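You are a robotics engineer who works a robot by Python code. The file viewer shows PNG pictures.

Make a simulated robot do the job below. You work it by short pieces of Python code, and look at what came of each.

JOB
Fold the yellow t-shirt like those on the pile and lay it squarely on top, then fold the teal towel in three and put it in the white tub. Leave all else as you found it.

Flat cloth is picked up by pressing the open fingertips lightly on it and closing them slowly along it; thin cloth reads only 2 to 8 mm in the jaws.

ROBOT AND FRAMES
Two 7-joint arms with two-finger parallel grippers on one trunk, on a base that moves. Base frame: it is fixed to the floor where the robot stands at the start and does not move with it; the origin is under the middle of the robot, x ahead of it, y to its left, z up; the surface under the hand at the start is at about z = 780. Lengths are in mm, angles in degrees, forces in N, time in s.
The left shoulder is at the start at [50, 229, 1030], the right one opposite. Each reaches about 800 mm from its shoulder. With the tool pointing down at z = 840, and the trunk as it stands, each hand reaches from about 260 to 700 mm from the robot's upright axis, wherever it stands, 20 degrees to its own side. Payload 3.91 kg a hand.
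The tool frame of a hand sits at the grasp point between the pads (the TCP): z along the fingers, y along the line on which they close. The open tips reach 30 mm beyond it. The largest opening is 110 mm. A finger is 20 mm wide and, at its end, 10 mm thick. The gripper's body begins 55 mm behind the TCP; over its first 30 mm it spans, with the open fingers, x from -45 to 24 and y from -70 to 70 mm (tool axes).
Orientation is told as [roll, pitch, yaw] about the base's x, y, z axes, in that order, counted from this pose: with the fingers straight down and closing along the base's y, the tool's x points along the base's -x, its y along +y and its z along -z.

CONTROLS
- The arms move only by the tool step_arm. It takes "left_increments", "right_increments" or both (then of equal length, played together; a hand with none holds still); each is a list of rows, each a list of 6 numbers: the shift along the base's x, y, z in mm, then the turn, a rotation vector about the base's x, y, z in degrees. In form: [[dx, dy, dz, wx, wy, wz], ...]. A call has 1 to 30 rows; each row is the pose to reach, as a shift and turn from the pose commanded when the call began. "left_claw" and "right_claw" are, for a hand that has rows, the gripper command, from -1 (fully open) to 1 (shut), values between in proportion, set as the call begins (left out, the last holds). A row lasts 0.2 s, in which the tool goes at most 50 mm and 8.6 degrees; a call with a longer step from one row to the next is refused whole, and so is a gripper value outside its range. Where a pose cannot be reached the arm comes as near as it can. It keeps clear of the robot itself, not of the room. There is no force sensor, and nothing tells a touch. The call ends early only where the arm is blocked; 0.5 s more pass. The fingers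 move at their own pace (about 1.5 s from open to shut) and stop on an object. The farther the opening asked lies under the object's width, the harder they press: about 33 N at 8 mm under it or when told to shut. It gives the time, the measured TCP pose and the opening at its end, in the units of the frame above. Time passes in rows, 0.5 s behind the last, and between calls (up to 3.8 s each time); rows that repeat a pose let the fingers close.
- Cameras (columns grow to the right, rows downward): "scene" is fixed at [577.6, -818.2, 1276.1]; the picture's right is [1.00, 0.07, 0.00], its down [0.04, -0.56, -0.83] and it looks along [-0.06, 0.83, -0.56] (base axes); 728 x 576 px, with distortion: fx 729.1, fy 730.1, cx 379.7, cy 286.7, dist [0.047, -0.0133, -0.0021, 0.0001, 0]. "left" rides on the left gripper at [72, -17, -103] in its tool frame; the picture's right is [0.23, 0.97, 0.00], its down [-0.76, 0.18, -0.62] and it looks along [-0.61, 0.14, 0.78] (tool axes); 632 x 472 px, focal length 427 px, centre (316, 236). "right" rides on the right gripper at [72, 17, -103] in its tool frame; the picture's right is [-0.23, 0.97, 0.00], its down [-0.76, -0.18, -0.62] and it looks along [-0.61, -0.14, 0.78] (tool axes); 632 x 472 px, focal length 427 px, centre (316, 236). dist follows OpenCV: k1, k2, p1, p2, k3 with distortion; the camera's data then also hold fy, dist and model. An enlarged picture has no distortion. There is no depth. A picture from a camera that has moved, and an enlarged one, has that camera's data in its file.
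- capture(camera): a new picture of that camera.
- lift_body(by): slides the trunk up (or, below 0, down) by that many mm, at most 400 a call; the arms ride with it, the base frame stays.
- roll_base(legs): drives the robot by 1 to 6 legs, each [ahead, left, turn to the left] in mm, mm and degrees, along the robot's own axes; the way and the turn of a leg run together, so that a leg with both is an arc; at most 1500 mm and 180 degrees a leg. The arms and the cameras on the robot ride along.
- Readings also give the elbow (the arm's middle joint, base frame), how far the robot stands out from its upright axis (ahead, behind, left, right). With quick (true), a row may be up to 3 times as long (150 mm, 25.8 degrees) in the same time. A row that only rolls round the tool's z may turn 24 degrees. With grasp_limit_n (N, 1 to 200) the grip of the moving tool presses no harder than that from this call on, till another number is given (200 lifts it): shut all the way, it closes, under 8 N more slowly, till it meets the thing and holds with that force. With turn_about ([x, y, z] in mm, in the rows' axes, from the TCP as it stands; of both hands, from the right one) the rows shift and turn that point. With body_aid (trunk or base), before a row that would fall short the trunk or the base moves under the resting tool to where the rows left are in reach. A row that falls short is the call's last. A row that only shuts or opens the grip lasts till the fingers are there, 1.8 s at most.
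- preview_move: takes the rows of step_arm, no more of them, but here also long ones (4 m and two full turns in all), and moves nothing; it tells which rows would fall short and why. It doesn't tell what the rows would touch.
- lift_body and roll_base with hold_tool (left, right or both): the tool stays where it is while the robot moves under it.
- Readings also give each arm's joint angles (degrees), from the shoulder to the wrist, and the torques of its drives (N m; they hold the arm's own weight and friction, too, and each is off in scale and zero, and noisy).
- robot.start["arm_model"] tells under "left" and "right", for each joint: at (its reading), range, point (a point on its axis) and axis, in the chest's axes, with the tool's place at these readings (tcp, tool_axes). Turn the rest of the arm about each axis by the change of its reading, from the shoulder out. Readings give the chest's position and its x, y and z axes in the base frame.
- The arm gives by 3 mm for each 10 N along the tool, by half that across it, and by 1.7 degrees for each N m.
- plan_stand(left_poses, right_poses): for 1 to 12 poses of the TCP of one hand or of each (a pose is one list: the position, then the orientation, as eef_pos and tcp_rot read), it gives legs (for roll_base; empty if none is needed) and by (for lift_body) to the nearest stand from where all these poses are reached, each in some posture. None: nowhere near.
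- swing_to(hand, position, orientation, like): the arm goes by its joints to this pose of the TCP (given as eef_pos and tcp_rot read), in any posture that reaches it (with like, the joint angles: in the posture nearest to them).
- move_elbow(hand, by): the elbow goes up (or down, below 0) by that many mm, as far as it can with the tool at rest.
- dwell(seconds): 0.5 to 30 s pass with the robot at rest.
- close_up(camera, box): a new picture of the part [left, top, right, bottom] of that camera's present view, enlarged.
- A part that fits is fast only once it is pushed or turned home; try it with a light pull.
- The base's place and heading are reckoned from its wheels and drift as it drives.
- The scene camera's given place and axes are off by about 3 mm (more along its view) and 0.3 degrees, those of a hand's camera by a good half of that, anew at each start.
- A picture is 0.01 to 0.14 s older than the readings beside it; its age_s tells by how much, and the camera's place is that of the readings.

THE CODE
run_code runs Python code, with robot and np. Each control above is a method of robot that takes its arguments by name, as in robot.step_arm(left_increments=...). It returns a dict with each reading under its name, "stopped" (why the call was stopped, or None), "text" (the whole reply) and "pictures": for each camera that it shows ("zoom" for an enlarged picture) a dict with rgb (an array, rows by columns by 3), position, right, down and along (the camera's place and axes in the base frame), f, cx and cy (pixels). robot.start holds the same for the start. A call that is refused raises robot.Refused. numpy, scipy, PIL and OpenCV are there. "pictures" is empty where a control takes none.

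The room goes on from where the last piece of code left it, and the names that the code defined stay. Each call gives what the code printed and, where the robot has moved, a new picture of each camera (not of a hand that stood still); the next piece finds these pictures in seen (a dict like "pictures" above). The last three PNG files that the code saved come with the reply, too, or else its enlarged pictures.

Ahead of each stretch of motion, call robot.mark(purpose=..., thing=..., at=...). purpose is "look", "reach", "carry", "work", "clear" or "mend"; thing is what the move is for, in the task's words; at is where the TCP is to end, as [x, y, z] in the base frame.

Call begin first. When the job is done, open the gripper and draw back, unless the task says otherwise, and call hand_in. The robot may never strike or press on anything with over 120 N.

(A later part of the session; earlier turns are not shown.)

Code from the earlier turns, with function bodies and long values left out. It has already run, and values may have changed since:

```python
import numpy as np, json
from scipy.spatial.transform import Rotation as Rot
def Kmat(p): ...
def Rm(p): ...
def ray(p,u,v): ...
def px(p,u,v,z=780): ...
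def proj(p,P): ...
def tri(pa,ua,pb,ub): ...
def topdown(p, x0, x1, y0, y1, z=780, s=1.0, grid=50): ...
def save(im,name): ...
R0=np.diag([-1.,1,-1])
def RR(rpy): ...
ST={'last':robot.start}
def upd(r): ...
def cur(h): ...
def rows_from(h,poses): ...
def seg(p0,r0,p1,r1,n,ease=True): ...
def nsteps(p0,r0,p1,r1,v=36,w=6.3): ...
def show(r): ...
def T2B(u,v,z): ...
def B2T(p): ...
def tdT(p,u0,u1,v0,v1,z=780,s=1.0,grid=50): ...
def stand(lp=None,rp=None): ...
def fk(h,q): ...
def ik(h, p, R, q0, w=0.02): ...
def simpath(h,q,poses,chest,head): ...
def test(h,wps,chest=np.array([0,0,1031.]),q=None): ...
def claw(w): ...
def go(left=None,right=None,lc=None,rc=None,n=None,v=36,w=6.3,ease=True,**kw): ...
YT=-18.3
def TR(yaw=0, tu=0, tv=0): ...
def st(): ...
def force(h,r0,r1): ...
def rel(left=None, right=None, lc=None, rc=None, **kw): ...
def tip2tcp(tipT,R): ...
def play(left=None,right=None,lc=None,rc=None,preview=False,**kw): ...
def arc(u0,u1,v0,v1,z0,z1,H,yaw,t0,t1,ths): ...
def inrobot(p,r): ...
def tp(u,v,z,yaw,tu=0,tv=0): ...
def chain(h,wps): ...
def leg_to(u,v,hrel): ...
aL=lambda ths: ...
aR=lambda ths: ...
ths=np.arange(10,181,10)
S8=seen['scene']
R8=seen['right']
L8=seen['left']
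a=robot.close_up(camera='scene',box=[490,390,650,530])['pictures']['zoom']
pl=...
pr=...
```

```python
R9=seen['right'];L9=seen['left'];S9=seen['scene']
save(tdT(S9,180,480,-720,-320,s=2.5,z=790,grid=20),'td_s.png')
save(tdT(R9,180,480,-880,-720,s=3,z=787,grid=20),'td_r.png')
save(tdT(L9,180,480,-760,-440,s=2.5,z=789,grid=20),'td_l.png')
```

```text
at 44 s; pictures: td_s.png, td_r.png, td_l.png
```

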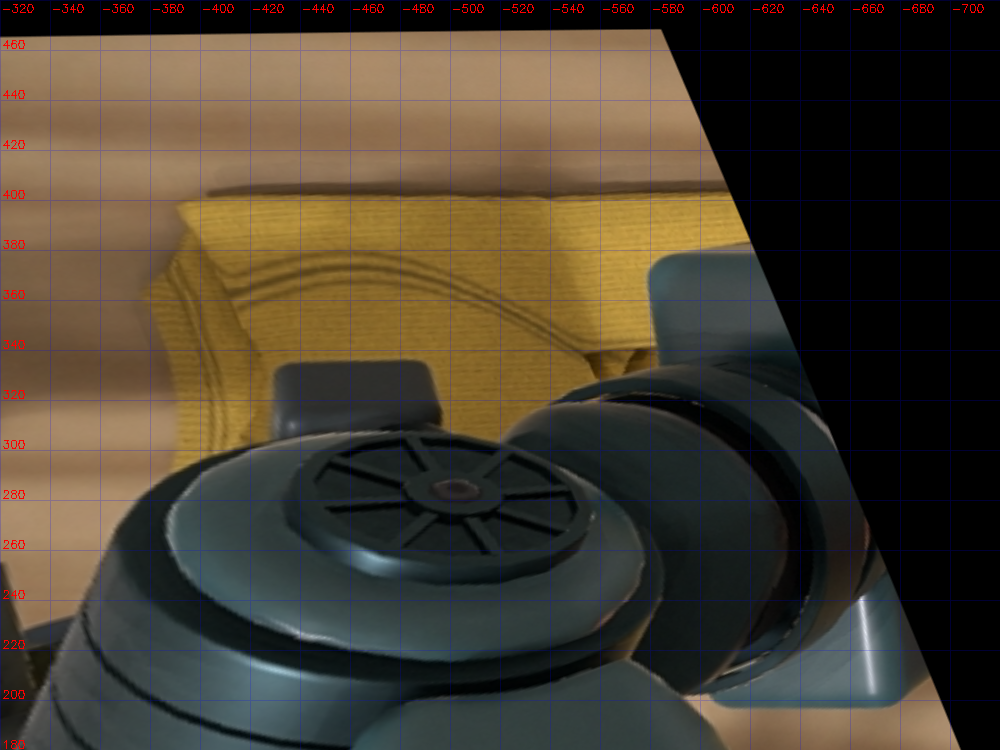

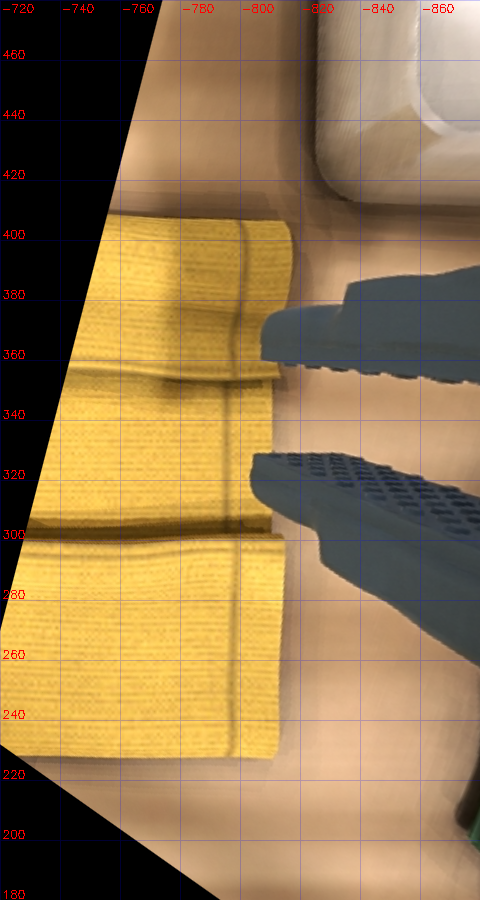

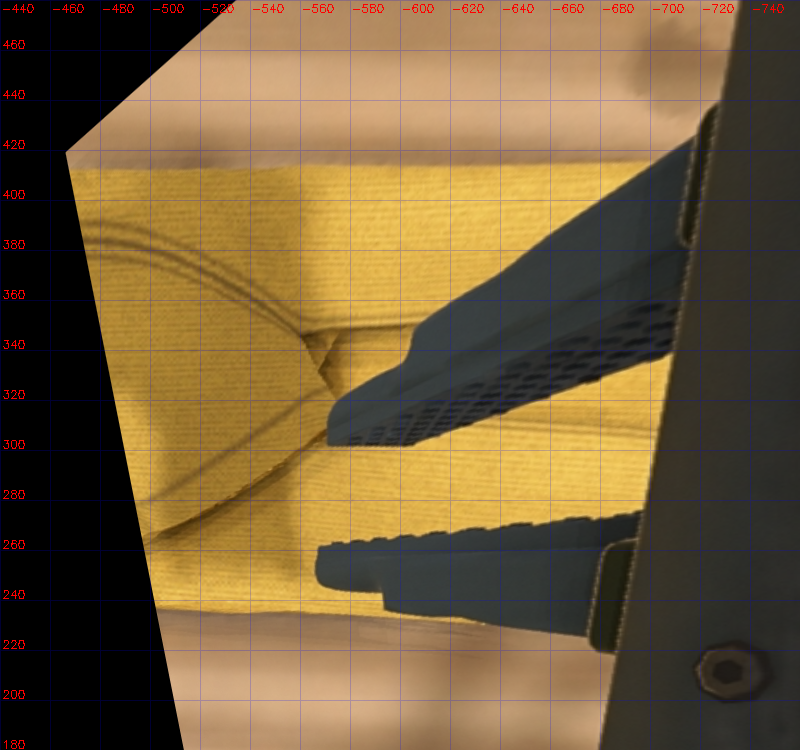

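```python
def P6(p): return list(p[0])+list(p[1].as_euler('xyz',degrees=True))
lp=[tp(260,-789,782,0,25),tp(262,-600,910,0,25),tp(264,-400,800,0,25,5)]
rp=[tp(382,-789,782,0,0),tp(382,-600,910,0,0),tp(382,-400,800,0,0,10)]
print(stand(lp=[P6(p) for p in lp],rp=[P6(p) for p in rp]))
print(stand(rp=[P6(p) for p in rp]))
print(stand(rp=[P6(tp(400,-450,800,0,0,0))]))
def sim(h,poses,ub,vb,hb,q=None,z=1030,verbose=True,step=1):
    q=ST['last'][h+'_joint angles'] if q is None else q
    ch=T2B(ub,vb,z); Rz=RR([0,0,hb+YT]); p,Rt,_=fk(h,q); p=Rz.apply(p)+ch; r=Rz*Rot.from_matrix(Rt@R0); allo=[]
    for p1,r1 in poses:
        o=simpath(h,q,seg(p,r,p1,r1,nsteps(p,r,p1,r1,80,15)),ch,hb+YT); q=o[-1][0]; allo.append(o[-1])
        if verbose: print(h,'tcp',B2T(p1),'q',np.round(q),'err %.1f %.1f'%(o[-1][1],o[-1][2]),'elb',np.round(B2T(o[-1][3][3])),'wr',np.round(B2T(o[-1][3][5])))
        p,r=p1,r1
    return q,allo
ql,_=sim('left',lp+[tp(264,-372,800,0,25,8),tp(260,-565,785,0,25)],-156,-595,12)
qr,_=sim('right',rp+[tp(382,-372,800,0,0,12),tp(385,-565,785,0,0)],-156,-595,12)
```

```text
None
(array([-185.8, -403.1]), 2.8999999999999986, 0.0, [[-75.0, 225.0, 0.0], [0.0, 0.0, 30.0]])
(array([-185.8, -403.1]), 2.8999999999999986, 0.0, [[-75.0, 225.0, 0.0], [0.0, 0.0, 30.0]])
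left tcp [ 247.3 -789.   809.2] q [ 77. -23. -90.  78.  52. -84.  88.] err 22.2 8.1 elb [ 139. -441.  970.] wr [ 164. -740.  978.]
left tcp [ 249.3 -600.   937.2] q [  89.    1.  -75.  103.   67. -104.   84.] err 0.0 0.0 elb [ 152. -310. 1031.] wr [ 169. -600. 1109.]
left tcp [ 251.3 -402.5  827.1] q [ 78.  37. -83. 122.  56. -91.  70.] err 0.0 0.0 elb [  58. -141.  977.] wr [ 171. -419.  999.]
left tcp [ 251.4 -376.   826.9] q [ 78.  40. -84. 122.  56. -92.  68.] err 0.0 0.0 elb [  46. -129.  982.] wr [ 171. -402.  997.]
left tcp [ 247.3 -565.   812.2] q [ 75.   9. -85. 110.  52. -95.  84.] err 0.0 0.0 elb [ 132. -268.  953.] wr [ 167. -565.  984.]
right tcp [ 382. -789.  812.] q [ 111.   51. -125.   95.  -78.   71. -130.] err 0.0 0.0 elb [ 182. -994. 1093.] wr [ 382. -789. 1002.]
right tcp [ 382. -600.  940.] q [ 116.   23. -113.   78.  -64.   84. -119.] err 0.0 0.0 elb [ 222. -854. 1153.] wr [ 382. -600. 1130.]
right tcp [ 382.  -405.2  829.5] q [  98.   -7. -111.   46.  -64.   71. -119.] err 0.0 0.0 elb [ 226. -691. 1063.] wr [ 382. -438. 1017.]
right tcp [ 382.  -378.2  829.3] q [  96.  -12. -110.   38.  -64.   71. -122.] err 0.0 0.0 elb [ 215. -665. 1052.] wr [ 382. -418. 1015.]
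right tcp [ 385. -565.  815.] q [ 105.   16. -119.   75.  -69.   71. -116.] err 0.0 0.0 elb [ 244. -814. 1097.] wr [ 385. -565. 1005.]
at 44 s; pictures: scene
```

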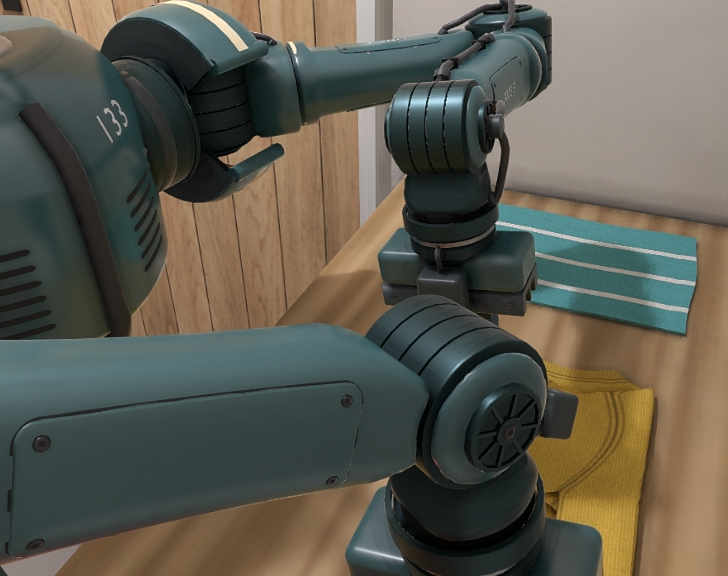

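```python
tl=tp(260,-789,822,0,25); tr=tp(383,-789,822,0,0)
n=12
pl=seg(*cur('left'),*tl,n); pr=seg(*cur('right'),*tr,n)
play(pl+[tp(260,-789,782,0,25)],pr+[tp(383,-789,782,0,0)],preview=True)
ql,_=sim('left',[tl,tp(262,-620,905,0,25)],-146,-637,-9)
qr,_=sim('right',[tr,tp(383,-620,905,0,0)],-146,-637,-9)
```

```text
every row is in reach
left tcp [ 247.3 -789.   849.2] q [  86.   -2.  -88.   97.   62. -100.  105.] err 0.0 0.0 elb [ 239. -497. 1009.] wr [ 167. -789. 1021.]
left tcp [ 249.3 -620.   932.2] q [  92.   28.  -76.  126.   75. -107.  101.] err 0.0 0.0 elb [ 238. -334. 1044.] wr [ 169. -620. 1104.]
right tcp [ 383. -789.  852.] q [ 104.   14. -111.   70.  -72.   79. -137.] err 0.0 0.0 elb [ 153. -975. 1094.] wr [ 383. -789. 1042.]
right tcp [ 383. -620.  935.] q [ 108.  -14. -104.   44.  -65.   90. -134.] err 0.0 0.0 elb [ 163. -824. 1115.] wr [ 383. -620. 1125.]
at 44 s; pictures: scene
```

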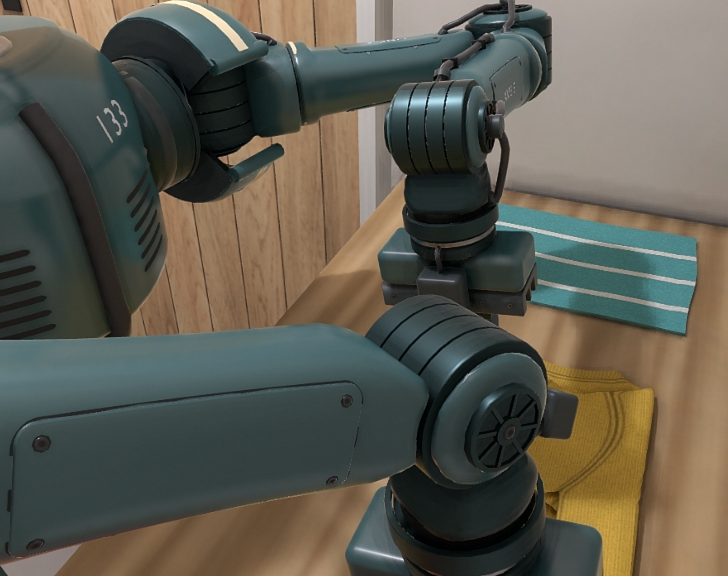

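```python
robot.mark(purpose='reach',thing='yellow t-shirt, hem',at=list(tp(383,-789,782,0,0)[0]))
play(pl,pr,lc=40,rc=40); st()
```

```text
Traceback (most recent call last):
  File "code40", line 3, in <module>
    play(pl,pr,lc=40,rc=40); st()
    ~~~~^^^^^^^^^^^^^^^^^^^
  File "code19", line 11, in play
    return upd(robot.step_arm(**a,**kw))
               ~~~~~~~~~~~~~~^^^^^^^^^^
Refused: row 5 steps farther than a row can; nothing moved
at 44 s; pictures: scene
```

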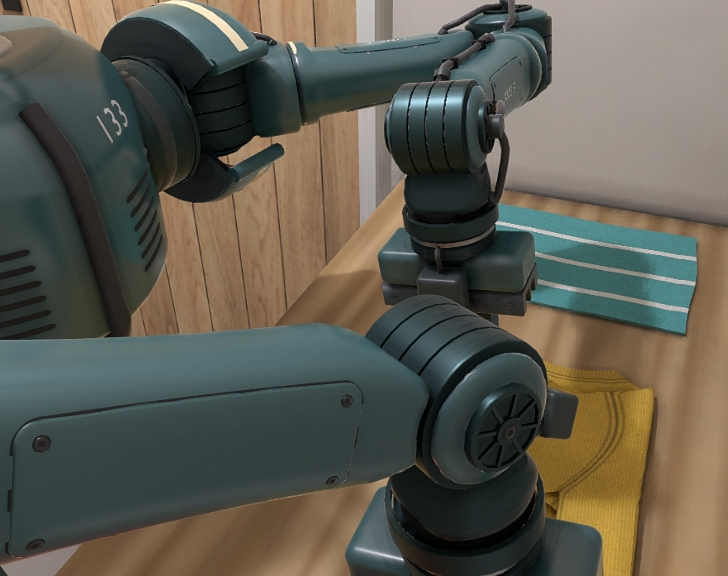

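```python
n=15
pl=seg(*cur('left'),*tl,n); pr=seg(*cur('right'),*tr,n)
play(pl,pr,lc=40,rc=40); st()
```

```text
left tcp [ 247.1 -791.2  847.1] tip [ 259.7 -791.2  819.8] rot [  0.1 -24.7  -0.1] w 39.9 elb [ 239.4 -501.5 1014.8] q [ 87.  -3. -89.  96.  63. -99. 106.]
right tcp [ 385.  -788.8  851.4] tip [ 384.9 -788.8  821.4] rot [0.1 0.1 0.2] w 40.3 elb [ 153.7 -976.3 1094.9] q [ 104.   15. -111.   71.  -72.   79. -138.]
stopped None clock 47.4 chest [-143.1 -635.3 1030.4]
at 47 s; pictures: scene, right, left
```

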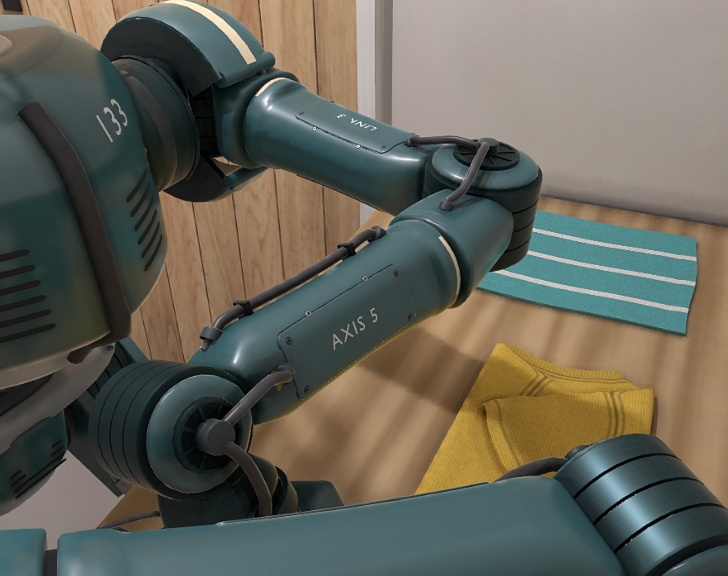

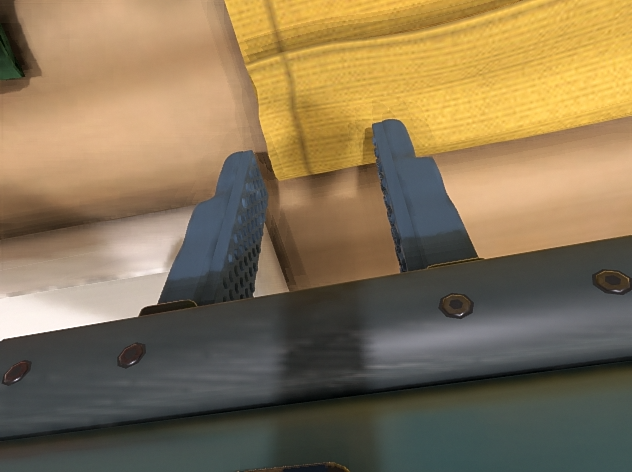

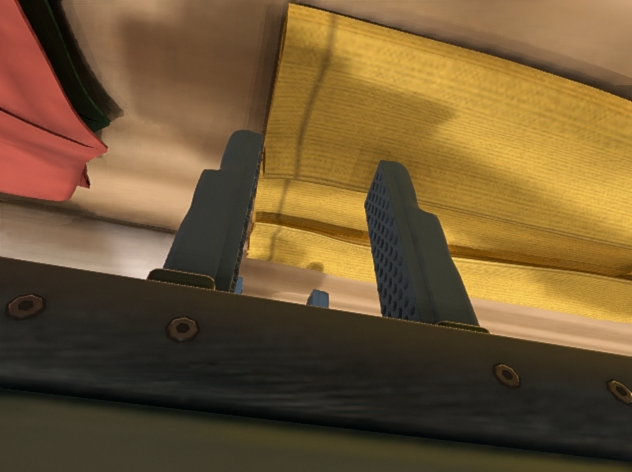

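```python
R10=seen['right'];L10=seen['left'];S10=seen['scene']
a=robot.close_up(camera='scene',box=[450,330,670,500])['pictures']['zoom']; save(a['rgb'],'a.png')
save(tdT(S10,180,480,-620,-320,s=2.5,z=790,grid=20),'td_s.png')
print('R far corner',B2T(px(R10,277,181,z=787)),'flap edge',B2T(px(R10,246,66,z=789)),'body hem',B2T(px(R10,226,10,z=784)))
print('L near corner',B2T(px(L10,289,3,z=787)),'flap edge',B2T(px(L10,264,176,z=789)),'near edge',B2T(px(L10,620,97,z=785)))
print('collar',B2T(px(S10,503,343,z=785)),B2T(px(S10,614,370,z=785)))
```

```text
R far corner [ 406.4 -813.4  787. ] flap edge [ 354.2 -810.2  789. ] body hem [ 335.2 -812.   784. ]
L near corner [ 225.2 -810.3  787. ] flap edge [ 318.9 -808.5  789. ] near edge [ 230.1 -686.6  785. ]
collar [ 245.3 -370.7  785. ] [ 360.9 -370.9  785. ]
at 47 s; pictures: a.png, td_s.png
```

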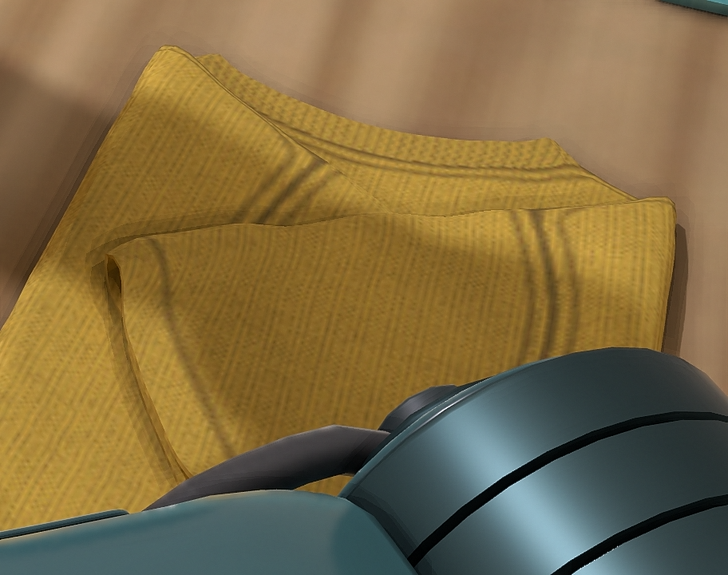

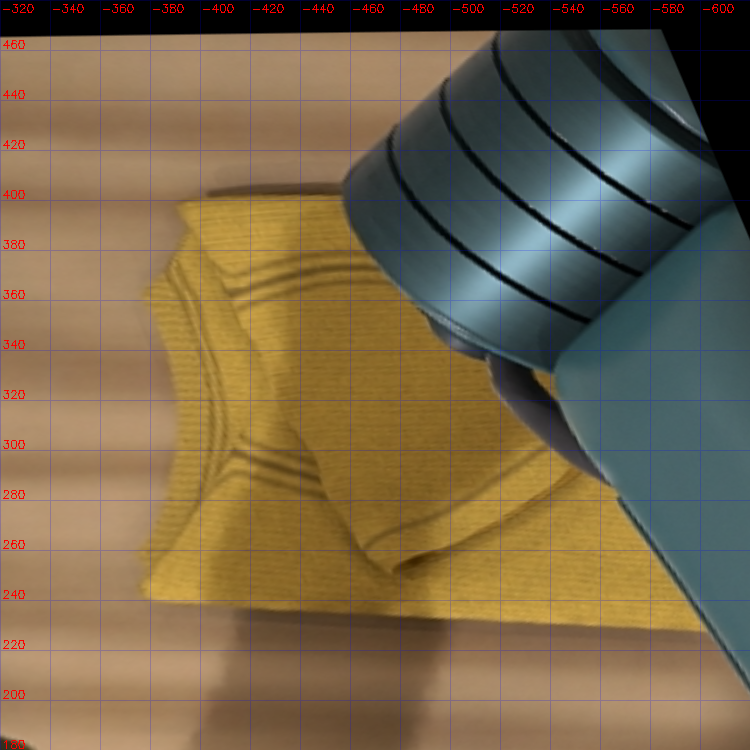

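```python
ra=ST['last']
fr=[0.35,0.68,0.87,0.96,1]
rb=rel(left=[[3*f,6*min(1,1.4*f),-36.8*f] for f in fr],right=[[-3*f,3.5*min(1,f*1.4),-41.8*f] for f in fr]); st()
for h in ('left','right'): print(h,force(h,ra,rb))
```

```text
left tcp [ 250.8 -785.   815.8] tip [ 263.4 -785.   788.6] rot [ -0.1 -24.9  -0.1] w 39.9 elb [ 238.1 -495.   995.2] q [ 84.  -2. -92.  97.  60. -96. 106.]
right tcp [ 382.  -786.   815.1] tip [ 382.2 -785.9  785.1] rot [ 0.1 -0.3  0.1] w 40.3 elb [ 160.6 -976.1 1074.4] q [ 100.   14. -112.   71.  -74.   75. -136.]
stopped None clock 48.7 chest [-145.1 -635.4 1031. ]
left [-0.3  0.6  5.9]
right [-2.4 -0.8 10. ]
at 49 s; pictures: scene, right, left
```

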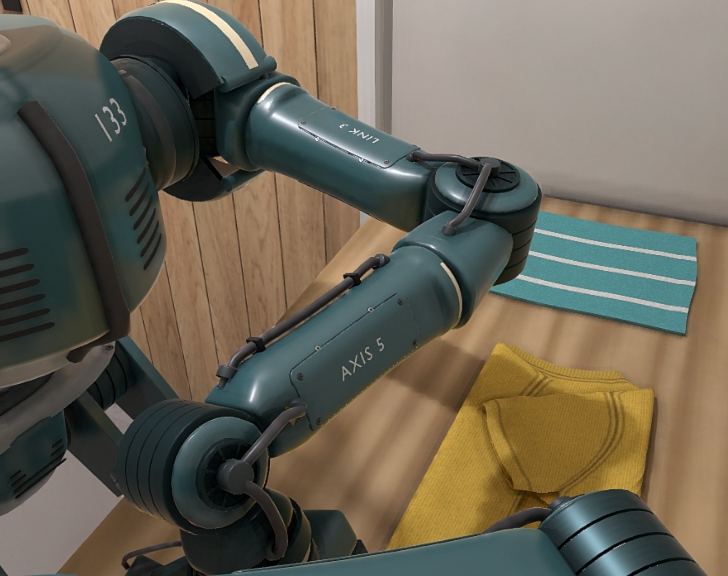

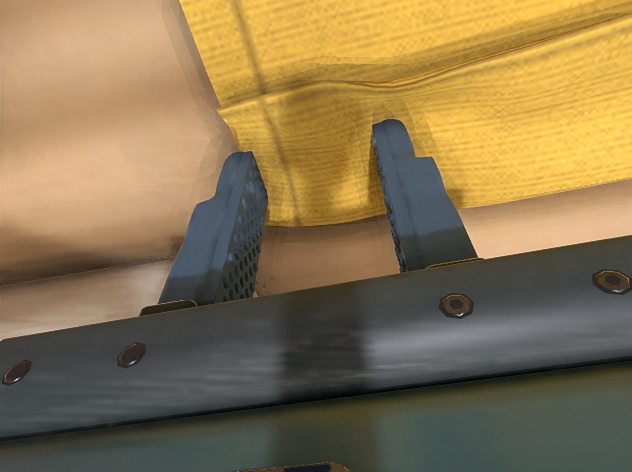

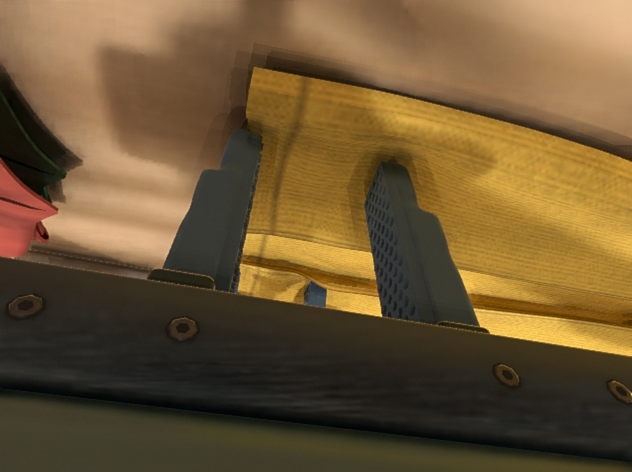

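```python
robot.mark(purpose='work',thing='yellow t-shirt, pinch the hem',at=list(T2B(382,-768,815)))
rel(left=[[0,6.5,0.5]],right=[[0,6.5,1]],lc=27,rc=27)
rel(left=[[0,6,0]],right=[[0,6,0]],lc=15,rc=15)
r=rel(left=[[0,4.5,0],[0,4.5,0]],right=[[0,4.5,0],[0,4.5,0]],lc=0,rc=0); st()
```

```text
left tcp [ 249.7 -767.7  814.8] tip [ 262.5 -767.9  787.7] rot [ -0.3 -25.2   0. ] w 6.5 elb [ 244.8 -476.2  999.5] q [ 84.   2. -93. 101.  60. -96. 107.]
right tcp [ 382.2 -768.7  814. ] tip [ 382.4 -768.7  784. ] rot [-0.  -0.4 -0.1] w 4.0 elb [ 166.2 -958.5 1078.7] q [ 100.   12. -112.   70.  -74.   75. -134.]
stopped None clock 51.2 chest [-145.6 -635.2 1030.2]
at 51 s; pictures: scene, right, left
```

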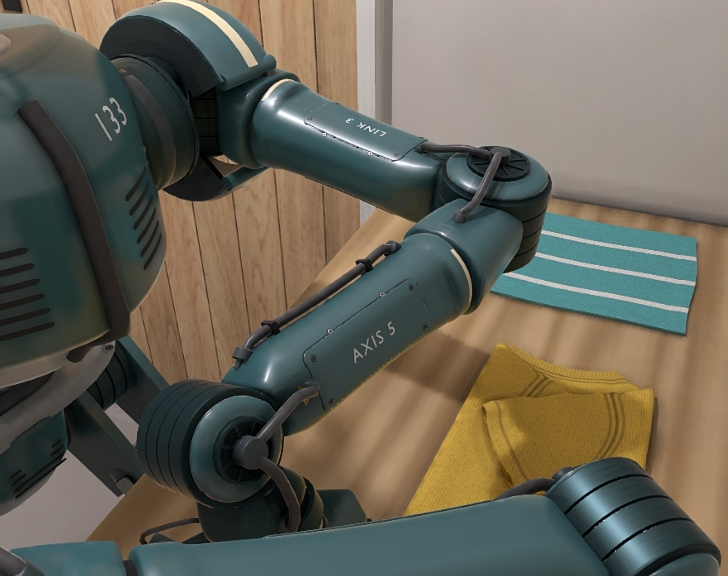

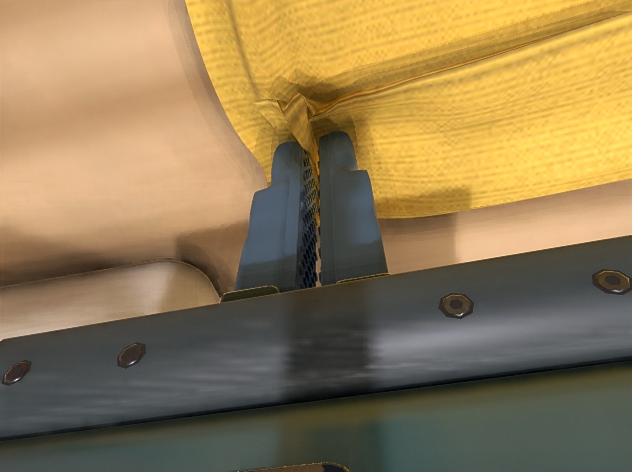

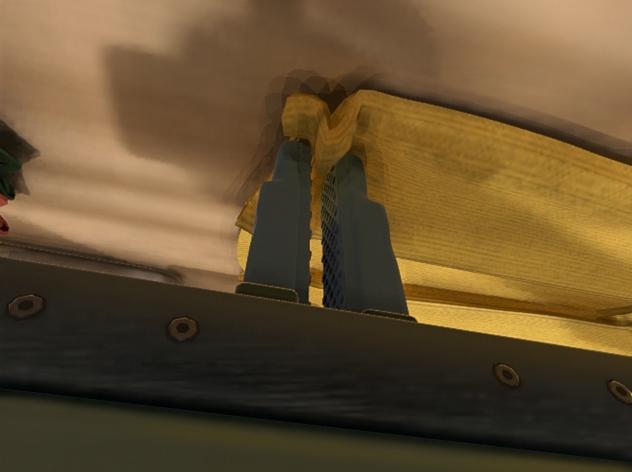

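```python
b=robot.close_up(camera='right',box=[160,20,460,245])
c=robot.close_up(camera='left',box=[200,60,460,310])
```

```text
at 51 s; pictures: 120_zoom.png, 121_zoom.png
```

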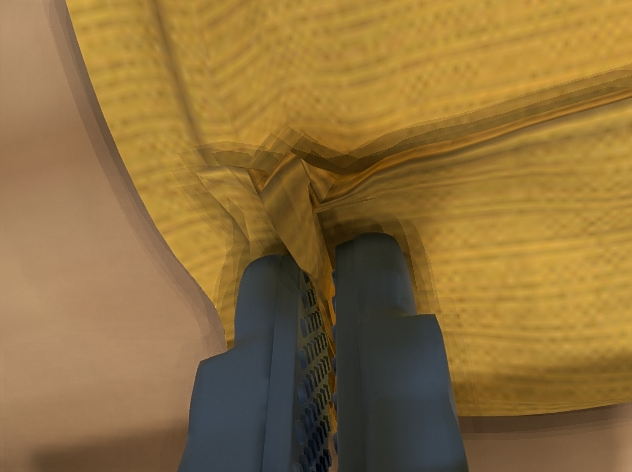

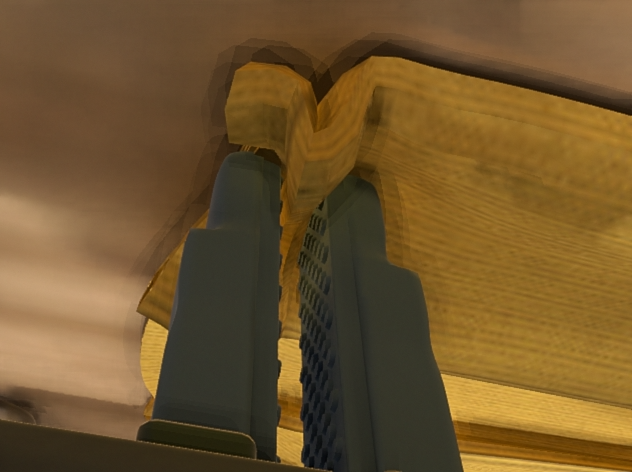

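```python
def arcv(u0,u1,v0,v1,z0,z1,H,tu,t0,t1,ths,yaw=0):
    out=[]
    for th in ths:
        s=(1-np.cos(np.radians(th)))/2; f=th/180
        out.append(tp(u0+(u1-u0)*s,v0+(v1-v0)*s,z0+(z1-z0)*s+H*np.sin(np.radians(th)),yaw,tu,t0+(t1-t0)*f))
    return out
aL=lambda ths: arcv(262.5,267,-768,-422,786,807,130,25,0,5,ths)
aR=lambda ths: arcv(382.4,386,-768.7,-422,783,803,130,0,0,10,ths)
robot.mark(purpose='work',thing='yellow t-shirt, fold the hem up to the collar',at=list(aR([180])[0][0]))
ths=[5,12,20,28,36]
play(aL(ths),aR(ths)); st()
b=robot.close_up(camera='right',box=[120,0,520,300])
```

```text
left tcp [ 253.3 -735.9  889.9] tip [ 265.9 -735.2  862.7] rot [  1.3 -24.8   0.1] w 6.6 elb [ 249.  -450.6 1053.3] q [  94.    7.  -88.  106.   71. -100.  106.]
right tcp [ 381.6 -736.7  889. ] tip [ 381.4 -735.8  859. ] rot [ 1.8  0.5 -0.1] w 3.7 elb [ 163.  -941.9 1113.5] q [ 106.    9. -108.   67.  -67.   82. -134.]
stopped None clock 52.7 chest [-143.3 -635.9 1029.4]
at 53 s; pictures: scene, right, left, 123_zoom.png
```

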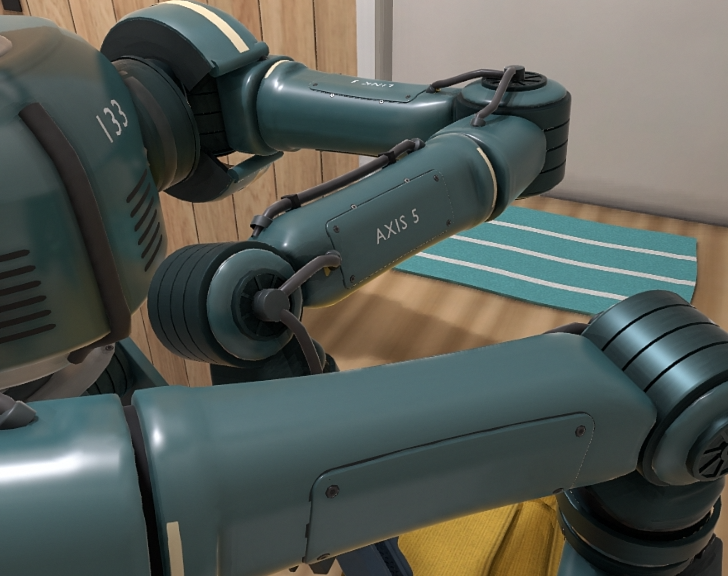

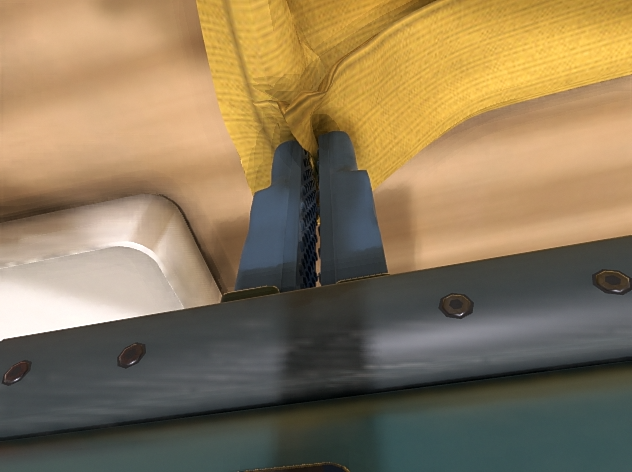

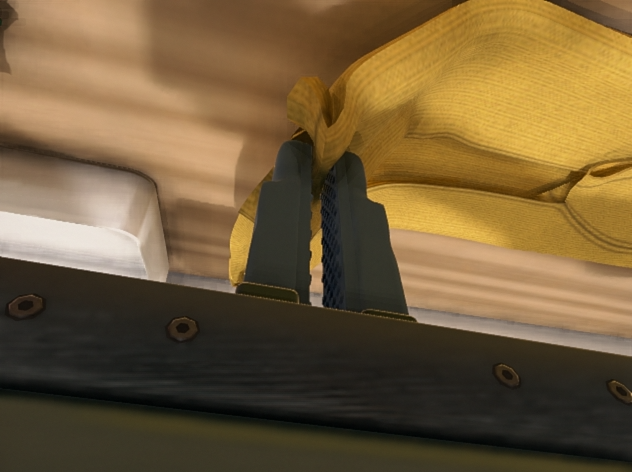

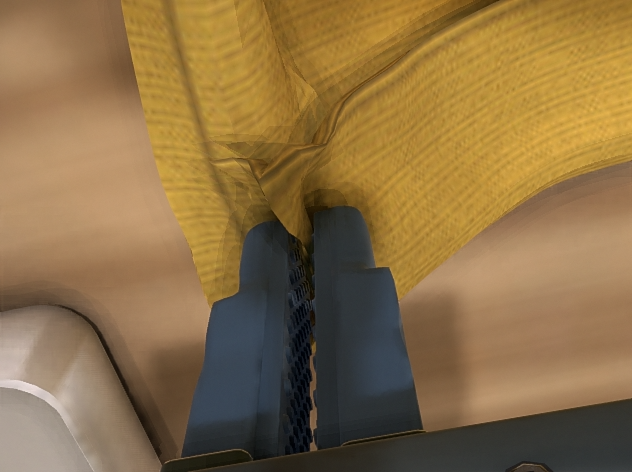

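```python
ths=[45,54,63,72,81]
play(aL(ths),aR(ths)); st()
lg=leg_to(-156,-590,10); print(lg)
if ST['last']['stopped'] is None:
    r=upd(robot.roll_base(legs=[lg],hold_tool='both')); st(); x,y,h=r['robot x, y, heading']; print(B2T([x,y,0]),h-YT)
    ths=np.arange(90,181,9)
    play(aL(ths),aR(ths),preview=True)
```

```text
left tcp [ 250.1 -620.8  948.9] tip [ 262.8 -619.7  921.7] rot [  2.3 -25.   -0.8] w 6.6 elb [ 231.  -331.1 1108.5] q [106.  28. -87. 124.  84. -99. 103.]
right tcp [ 386.3 -624.4  949.6] tip [ 386.4 -621.9  919.7] rot [ 4.8 -0.2  0.2] w 3.7 elb [ 165.1 -842.3 1121.2] q [ 109.  -10. -102.   48.  -63.   88. -134.]
stopped None clock 54.3 chest [-143.4 -636.1 1029.8]
[-9.439317614389555, 47.20063910599541, 18.8]
left tcp [ 249.4 -621.7  949. ] tip [ 261.9 -620.5  921.7] rot [  2.7 -24.5  -1. ] w 6.6 elb [ 155.6 -328.5 1110. ] q [105.  -1. -86.  99.  80. -93.  90.]
right tcp [ 386.4 -626.8  949.3] tip [ 386.5 -624.3  919.4] rot [ 4.7 -0.1  0.2] w 3.7 elb [ 213.  -888.7 1136.8] q [ 114.   28. -107.   80.  -66.   85. -122.]
stopped None clock 57.9 chest [-153.2 -590.9 1030.5]
[-150.2 -594.2    0. ] 9.700000000000001
every row is in reach
at 58 s; pictures: scene, right, left
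```

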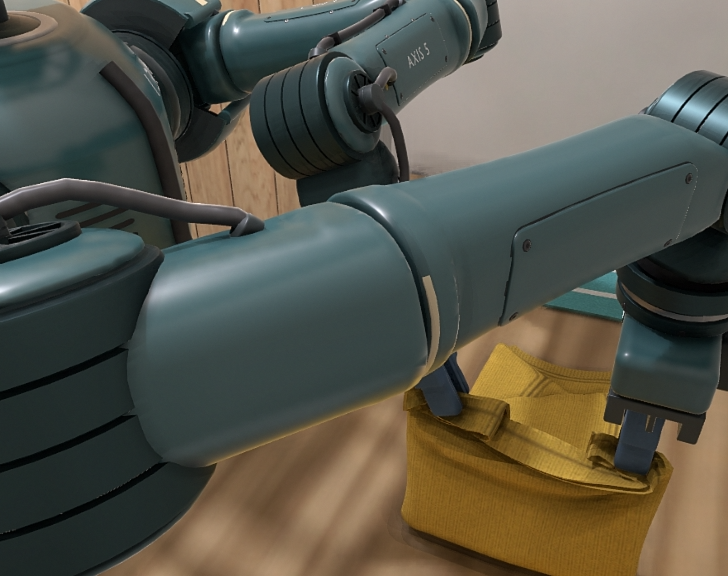

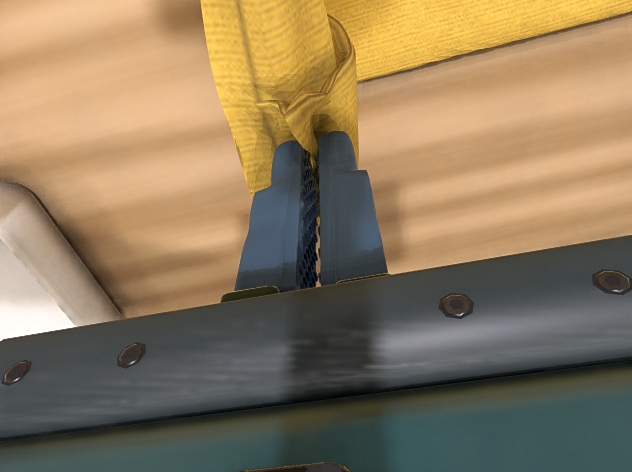

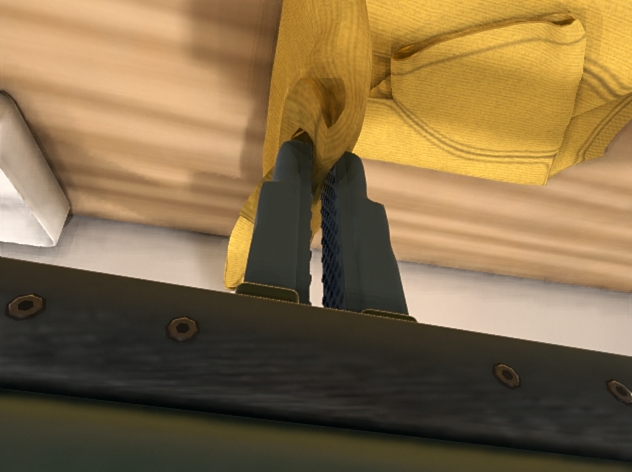

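```python
L11=seen['left']
print('far shoulder',B2T(px(L11,548,184,z=786)),'collar tip',B2T(px(L11,604,155,z=784)),'far edge',B2T(px(L11,380,163,z=787)),'wall',B2T(px(L11,500,276,z=780)))
ths=np.arange(90,181,9)
play(aL(ths),aR(ths)); st()
```

```text
far shoulder [ 411.8 -383.8  786. ] collar tip [ 366.5 -367.5  784. ] far edge [ 423.  -537.4  787. ] wall [ 628.7 -289.4  780. ]
left tcp [ 254.1 -423.3  832. ] tip [ 266.9 -420.8  805. ] rot [  5.2 -25.4  -0.9] w 6.6 elb [  92.3 -152.6 1041.4] q [ 93.  34. -99. 122.  63. -83.  82.]
right tcp [ 384.7 -427.2  831.9] tip [ 384.6 -422.   802.4] rot [10.1  0.1  0.1] w 3.7 elb [ 228.9 -715.4 1059.6] q [  97.   -4. -107.   51.  -69.   72. -119.]
stopped None clock 60.7 chest [-154.  -589.4 1030. ]
at 61 s; pictures: scene, right, left
```

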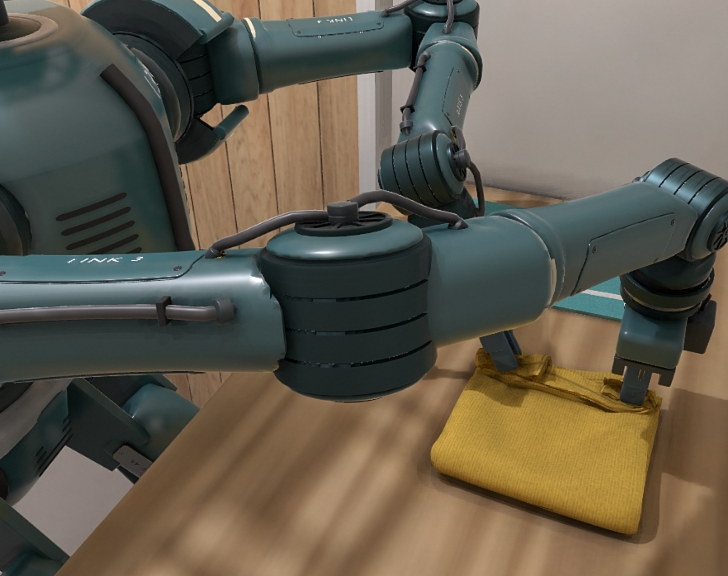

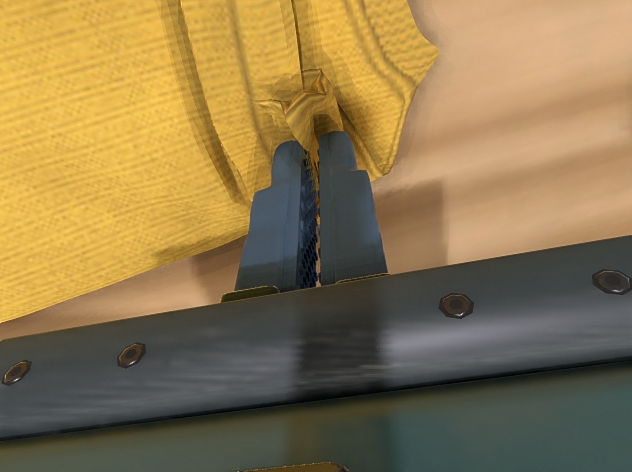

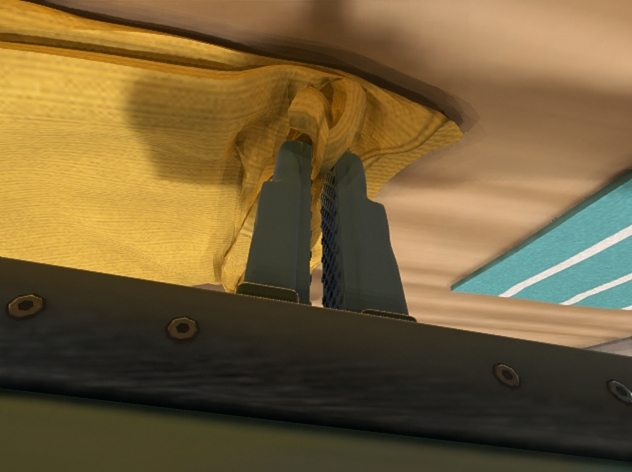

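```python
R12=seen['right'];L12=seen['left'];S12=seen['scene']
a=robot.close_up(camera='scene',box=[420,330,690,545])['pictures']['zoom']; save(a['rgb'],'a.png')
save(tdT(S12,180,480,-660,-320,s=2.5,z=792,grid=20),'td_s.png')
save(tdT(R12,300,480,-560,-340,s=3.5,z=795,grid=20),'td_r.png')
print('collar',B2T(px(R12,437,51,z=784)),'shoulder',B2T(px(R12,387,177,z=786)))
```

```text
collar [ 363.5 -368.6  784. ] shoulder [ 407.2 -393.5  786. ]
at 61 s; pictures: a.png, td_s.png, td_r.png
```

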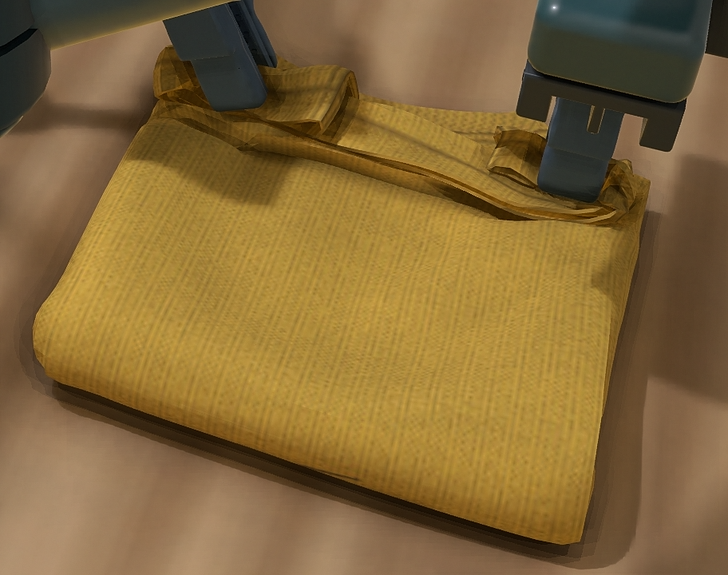

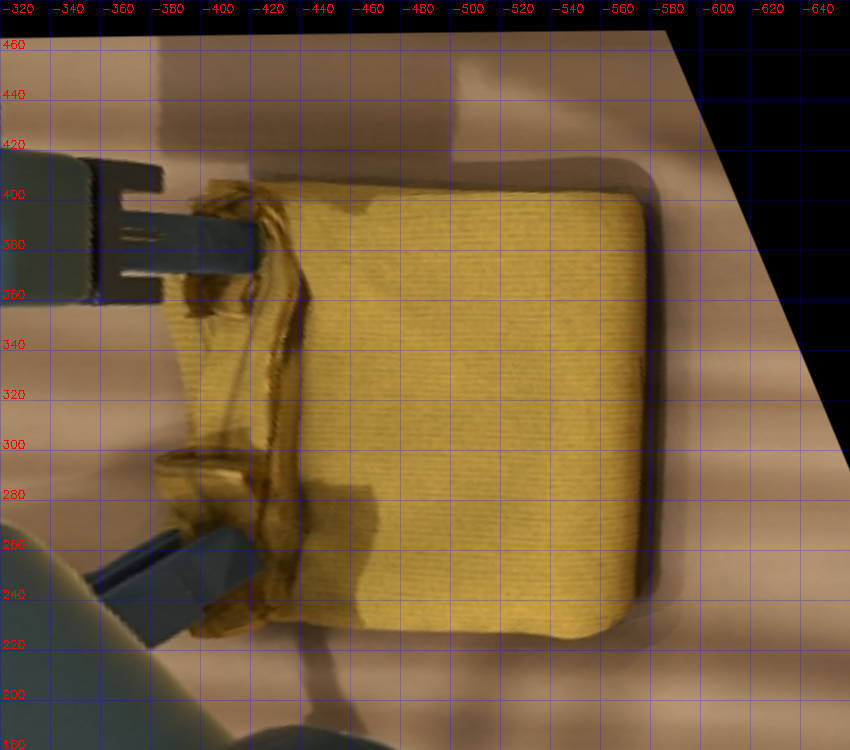

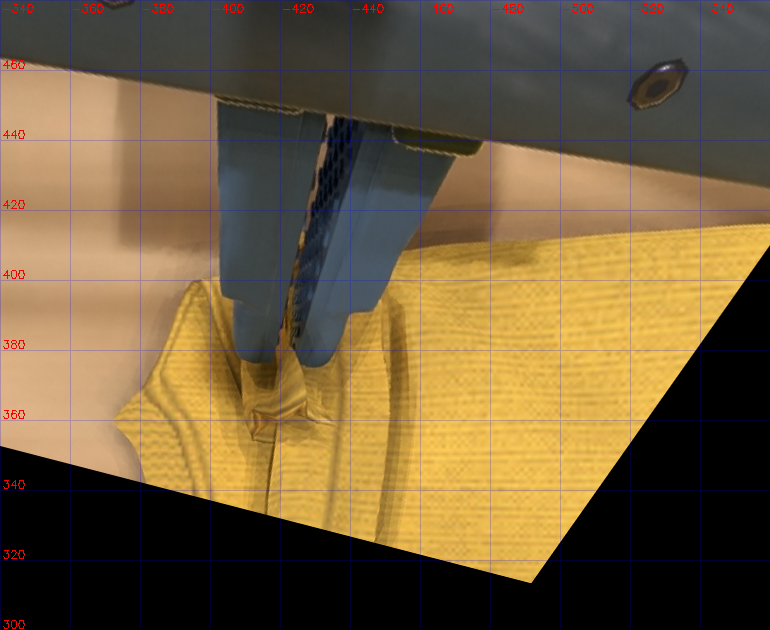

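```python
rel(left=[[0,-7,4],[0,-14,2]],right=[[0,-7,4],[0,-14,2]])
robot.mark(purpose='clear',thing='yellow t-shirt',at=list(T2B(384,-440,862)))
r=rel(left=[[-2,2,7],[-7,2,18],[-11,0,28]],right=[[0,2,7],[0,2,18],[0,0,30]],lc=26,rc=24); st()
a=robot.close_up(camera='scene',box=[420,330,690,545])
```

```text
left tcp [ 243.4 -440.5  863.4] tip [ 256.2 -438.   836.4] rot [  5.3 -25.3  -0.9] w 26.7 elb [  97.3 -161.7 1053.6] q [ 96.  32. -95. 124.  68. -87.  83.]
right tcp [ 383.9 -440.   864. ] tip [ 383.9 -434.7  834.5] rot [10.2  0.   0.1] w 23.8 elb [ 232.4 -730.3 1079. ] q [ 100.   -1. -105.   55.  -68.   75. -118.]
stopped None clock 62.9 chest [-153.9 -589.3 1030.1]
at 63 s; pictures: scene, right, left, 134_zoom.png
```

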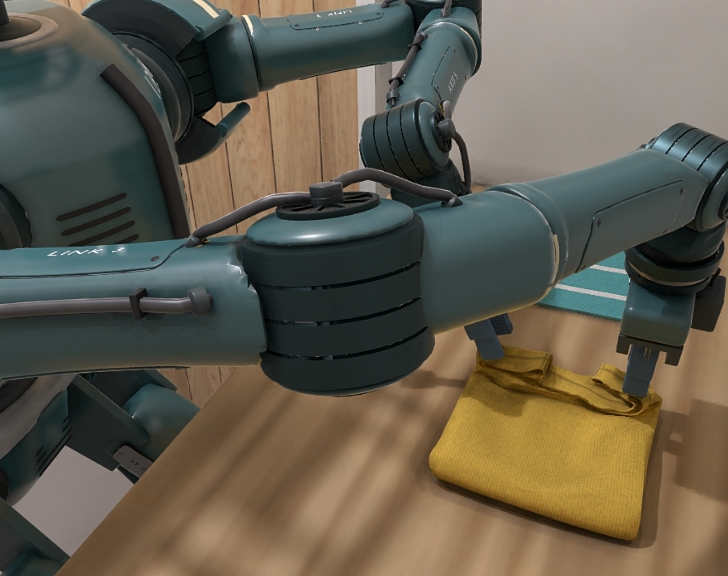

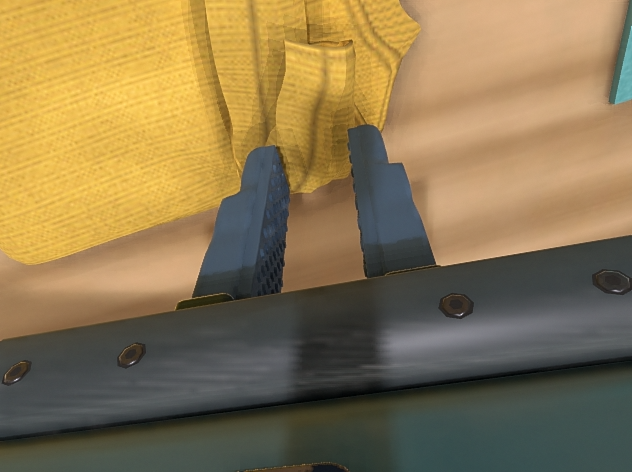

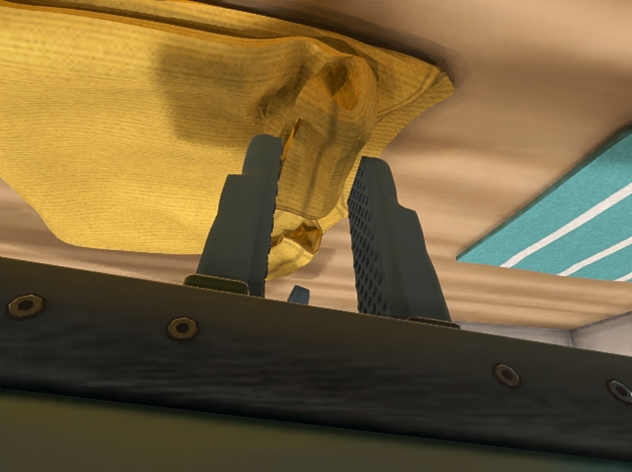

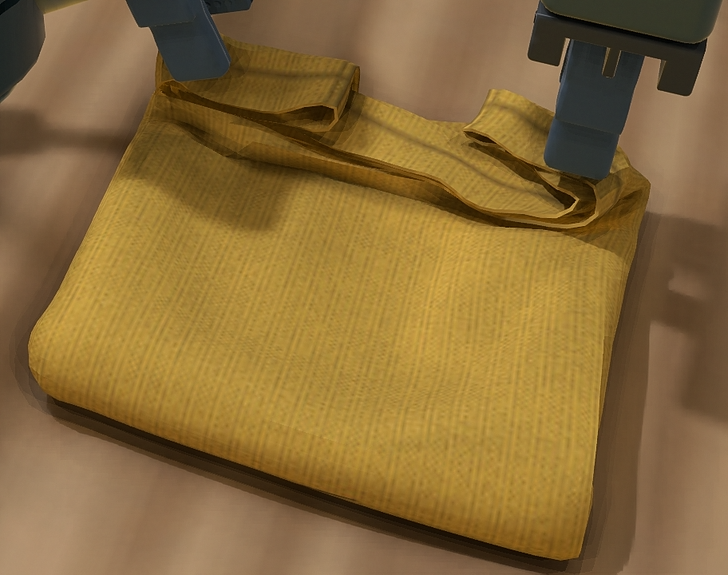

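```python
pl=chain('left',[(tp(266,-475,828,0,25,5),2),(tp(272,-492,812,0,25,5),1),(tp(273,-488,806.5,0,25,5),1),(tp(275,-378,804,0,25,8),7),(tp(270,-372,825,0,25,8),1),(tp(262,-400,865,0,25,6),2)])
pr=chain('right',[(tp(380,-475,826,0,0,10),2),(tp(378,-494,810,0,0,10),1),(tp(378,-490,804.5,0,0,10),1),(tp(379,-378,802,0,0,13),7),(tp(379,-372,823,0,0,14),1),(tp(380,-400,863,0,0,10),2)])
play(pl,pr,preview=True)
robot.mark(purpose='work',thing='yellow t-shirt, smooth the hem flat',at=list(pr[-4][0]))
play(pl,pr,lc=0,rc=0); st()
a=robot.close_up(camera='scene',box=[420,330,690,545])
```

```text
every row is in reach
left tcp [ 248.8 -399.9  890.7] tip [ 261.4 -396.8  863.6] rot [  6.4 -24.7  -1.3] w 0.0 elb [  71.3 -135.5 1073.8] q [101.  39. -94. 124.  73. -87.  76.]
right tcp [ 380.1 -402.7  892.8] tip [ 380.1 -397.6  863.2] rot [ 9.9  0.  -0.1] w 0.0 elb [ 216.4 -690.  1086.3] q [ 102.   -9. -103.   44.  -66.   80. -120.]
stopped None clock 66.3 chest [-153.9 -589.2 1029.7]
at 66 s; pictures: scene, right, left, 138_zoom.png
```

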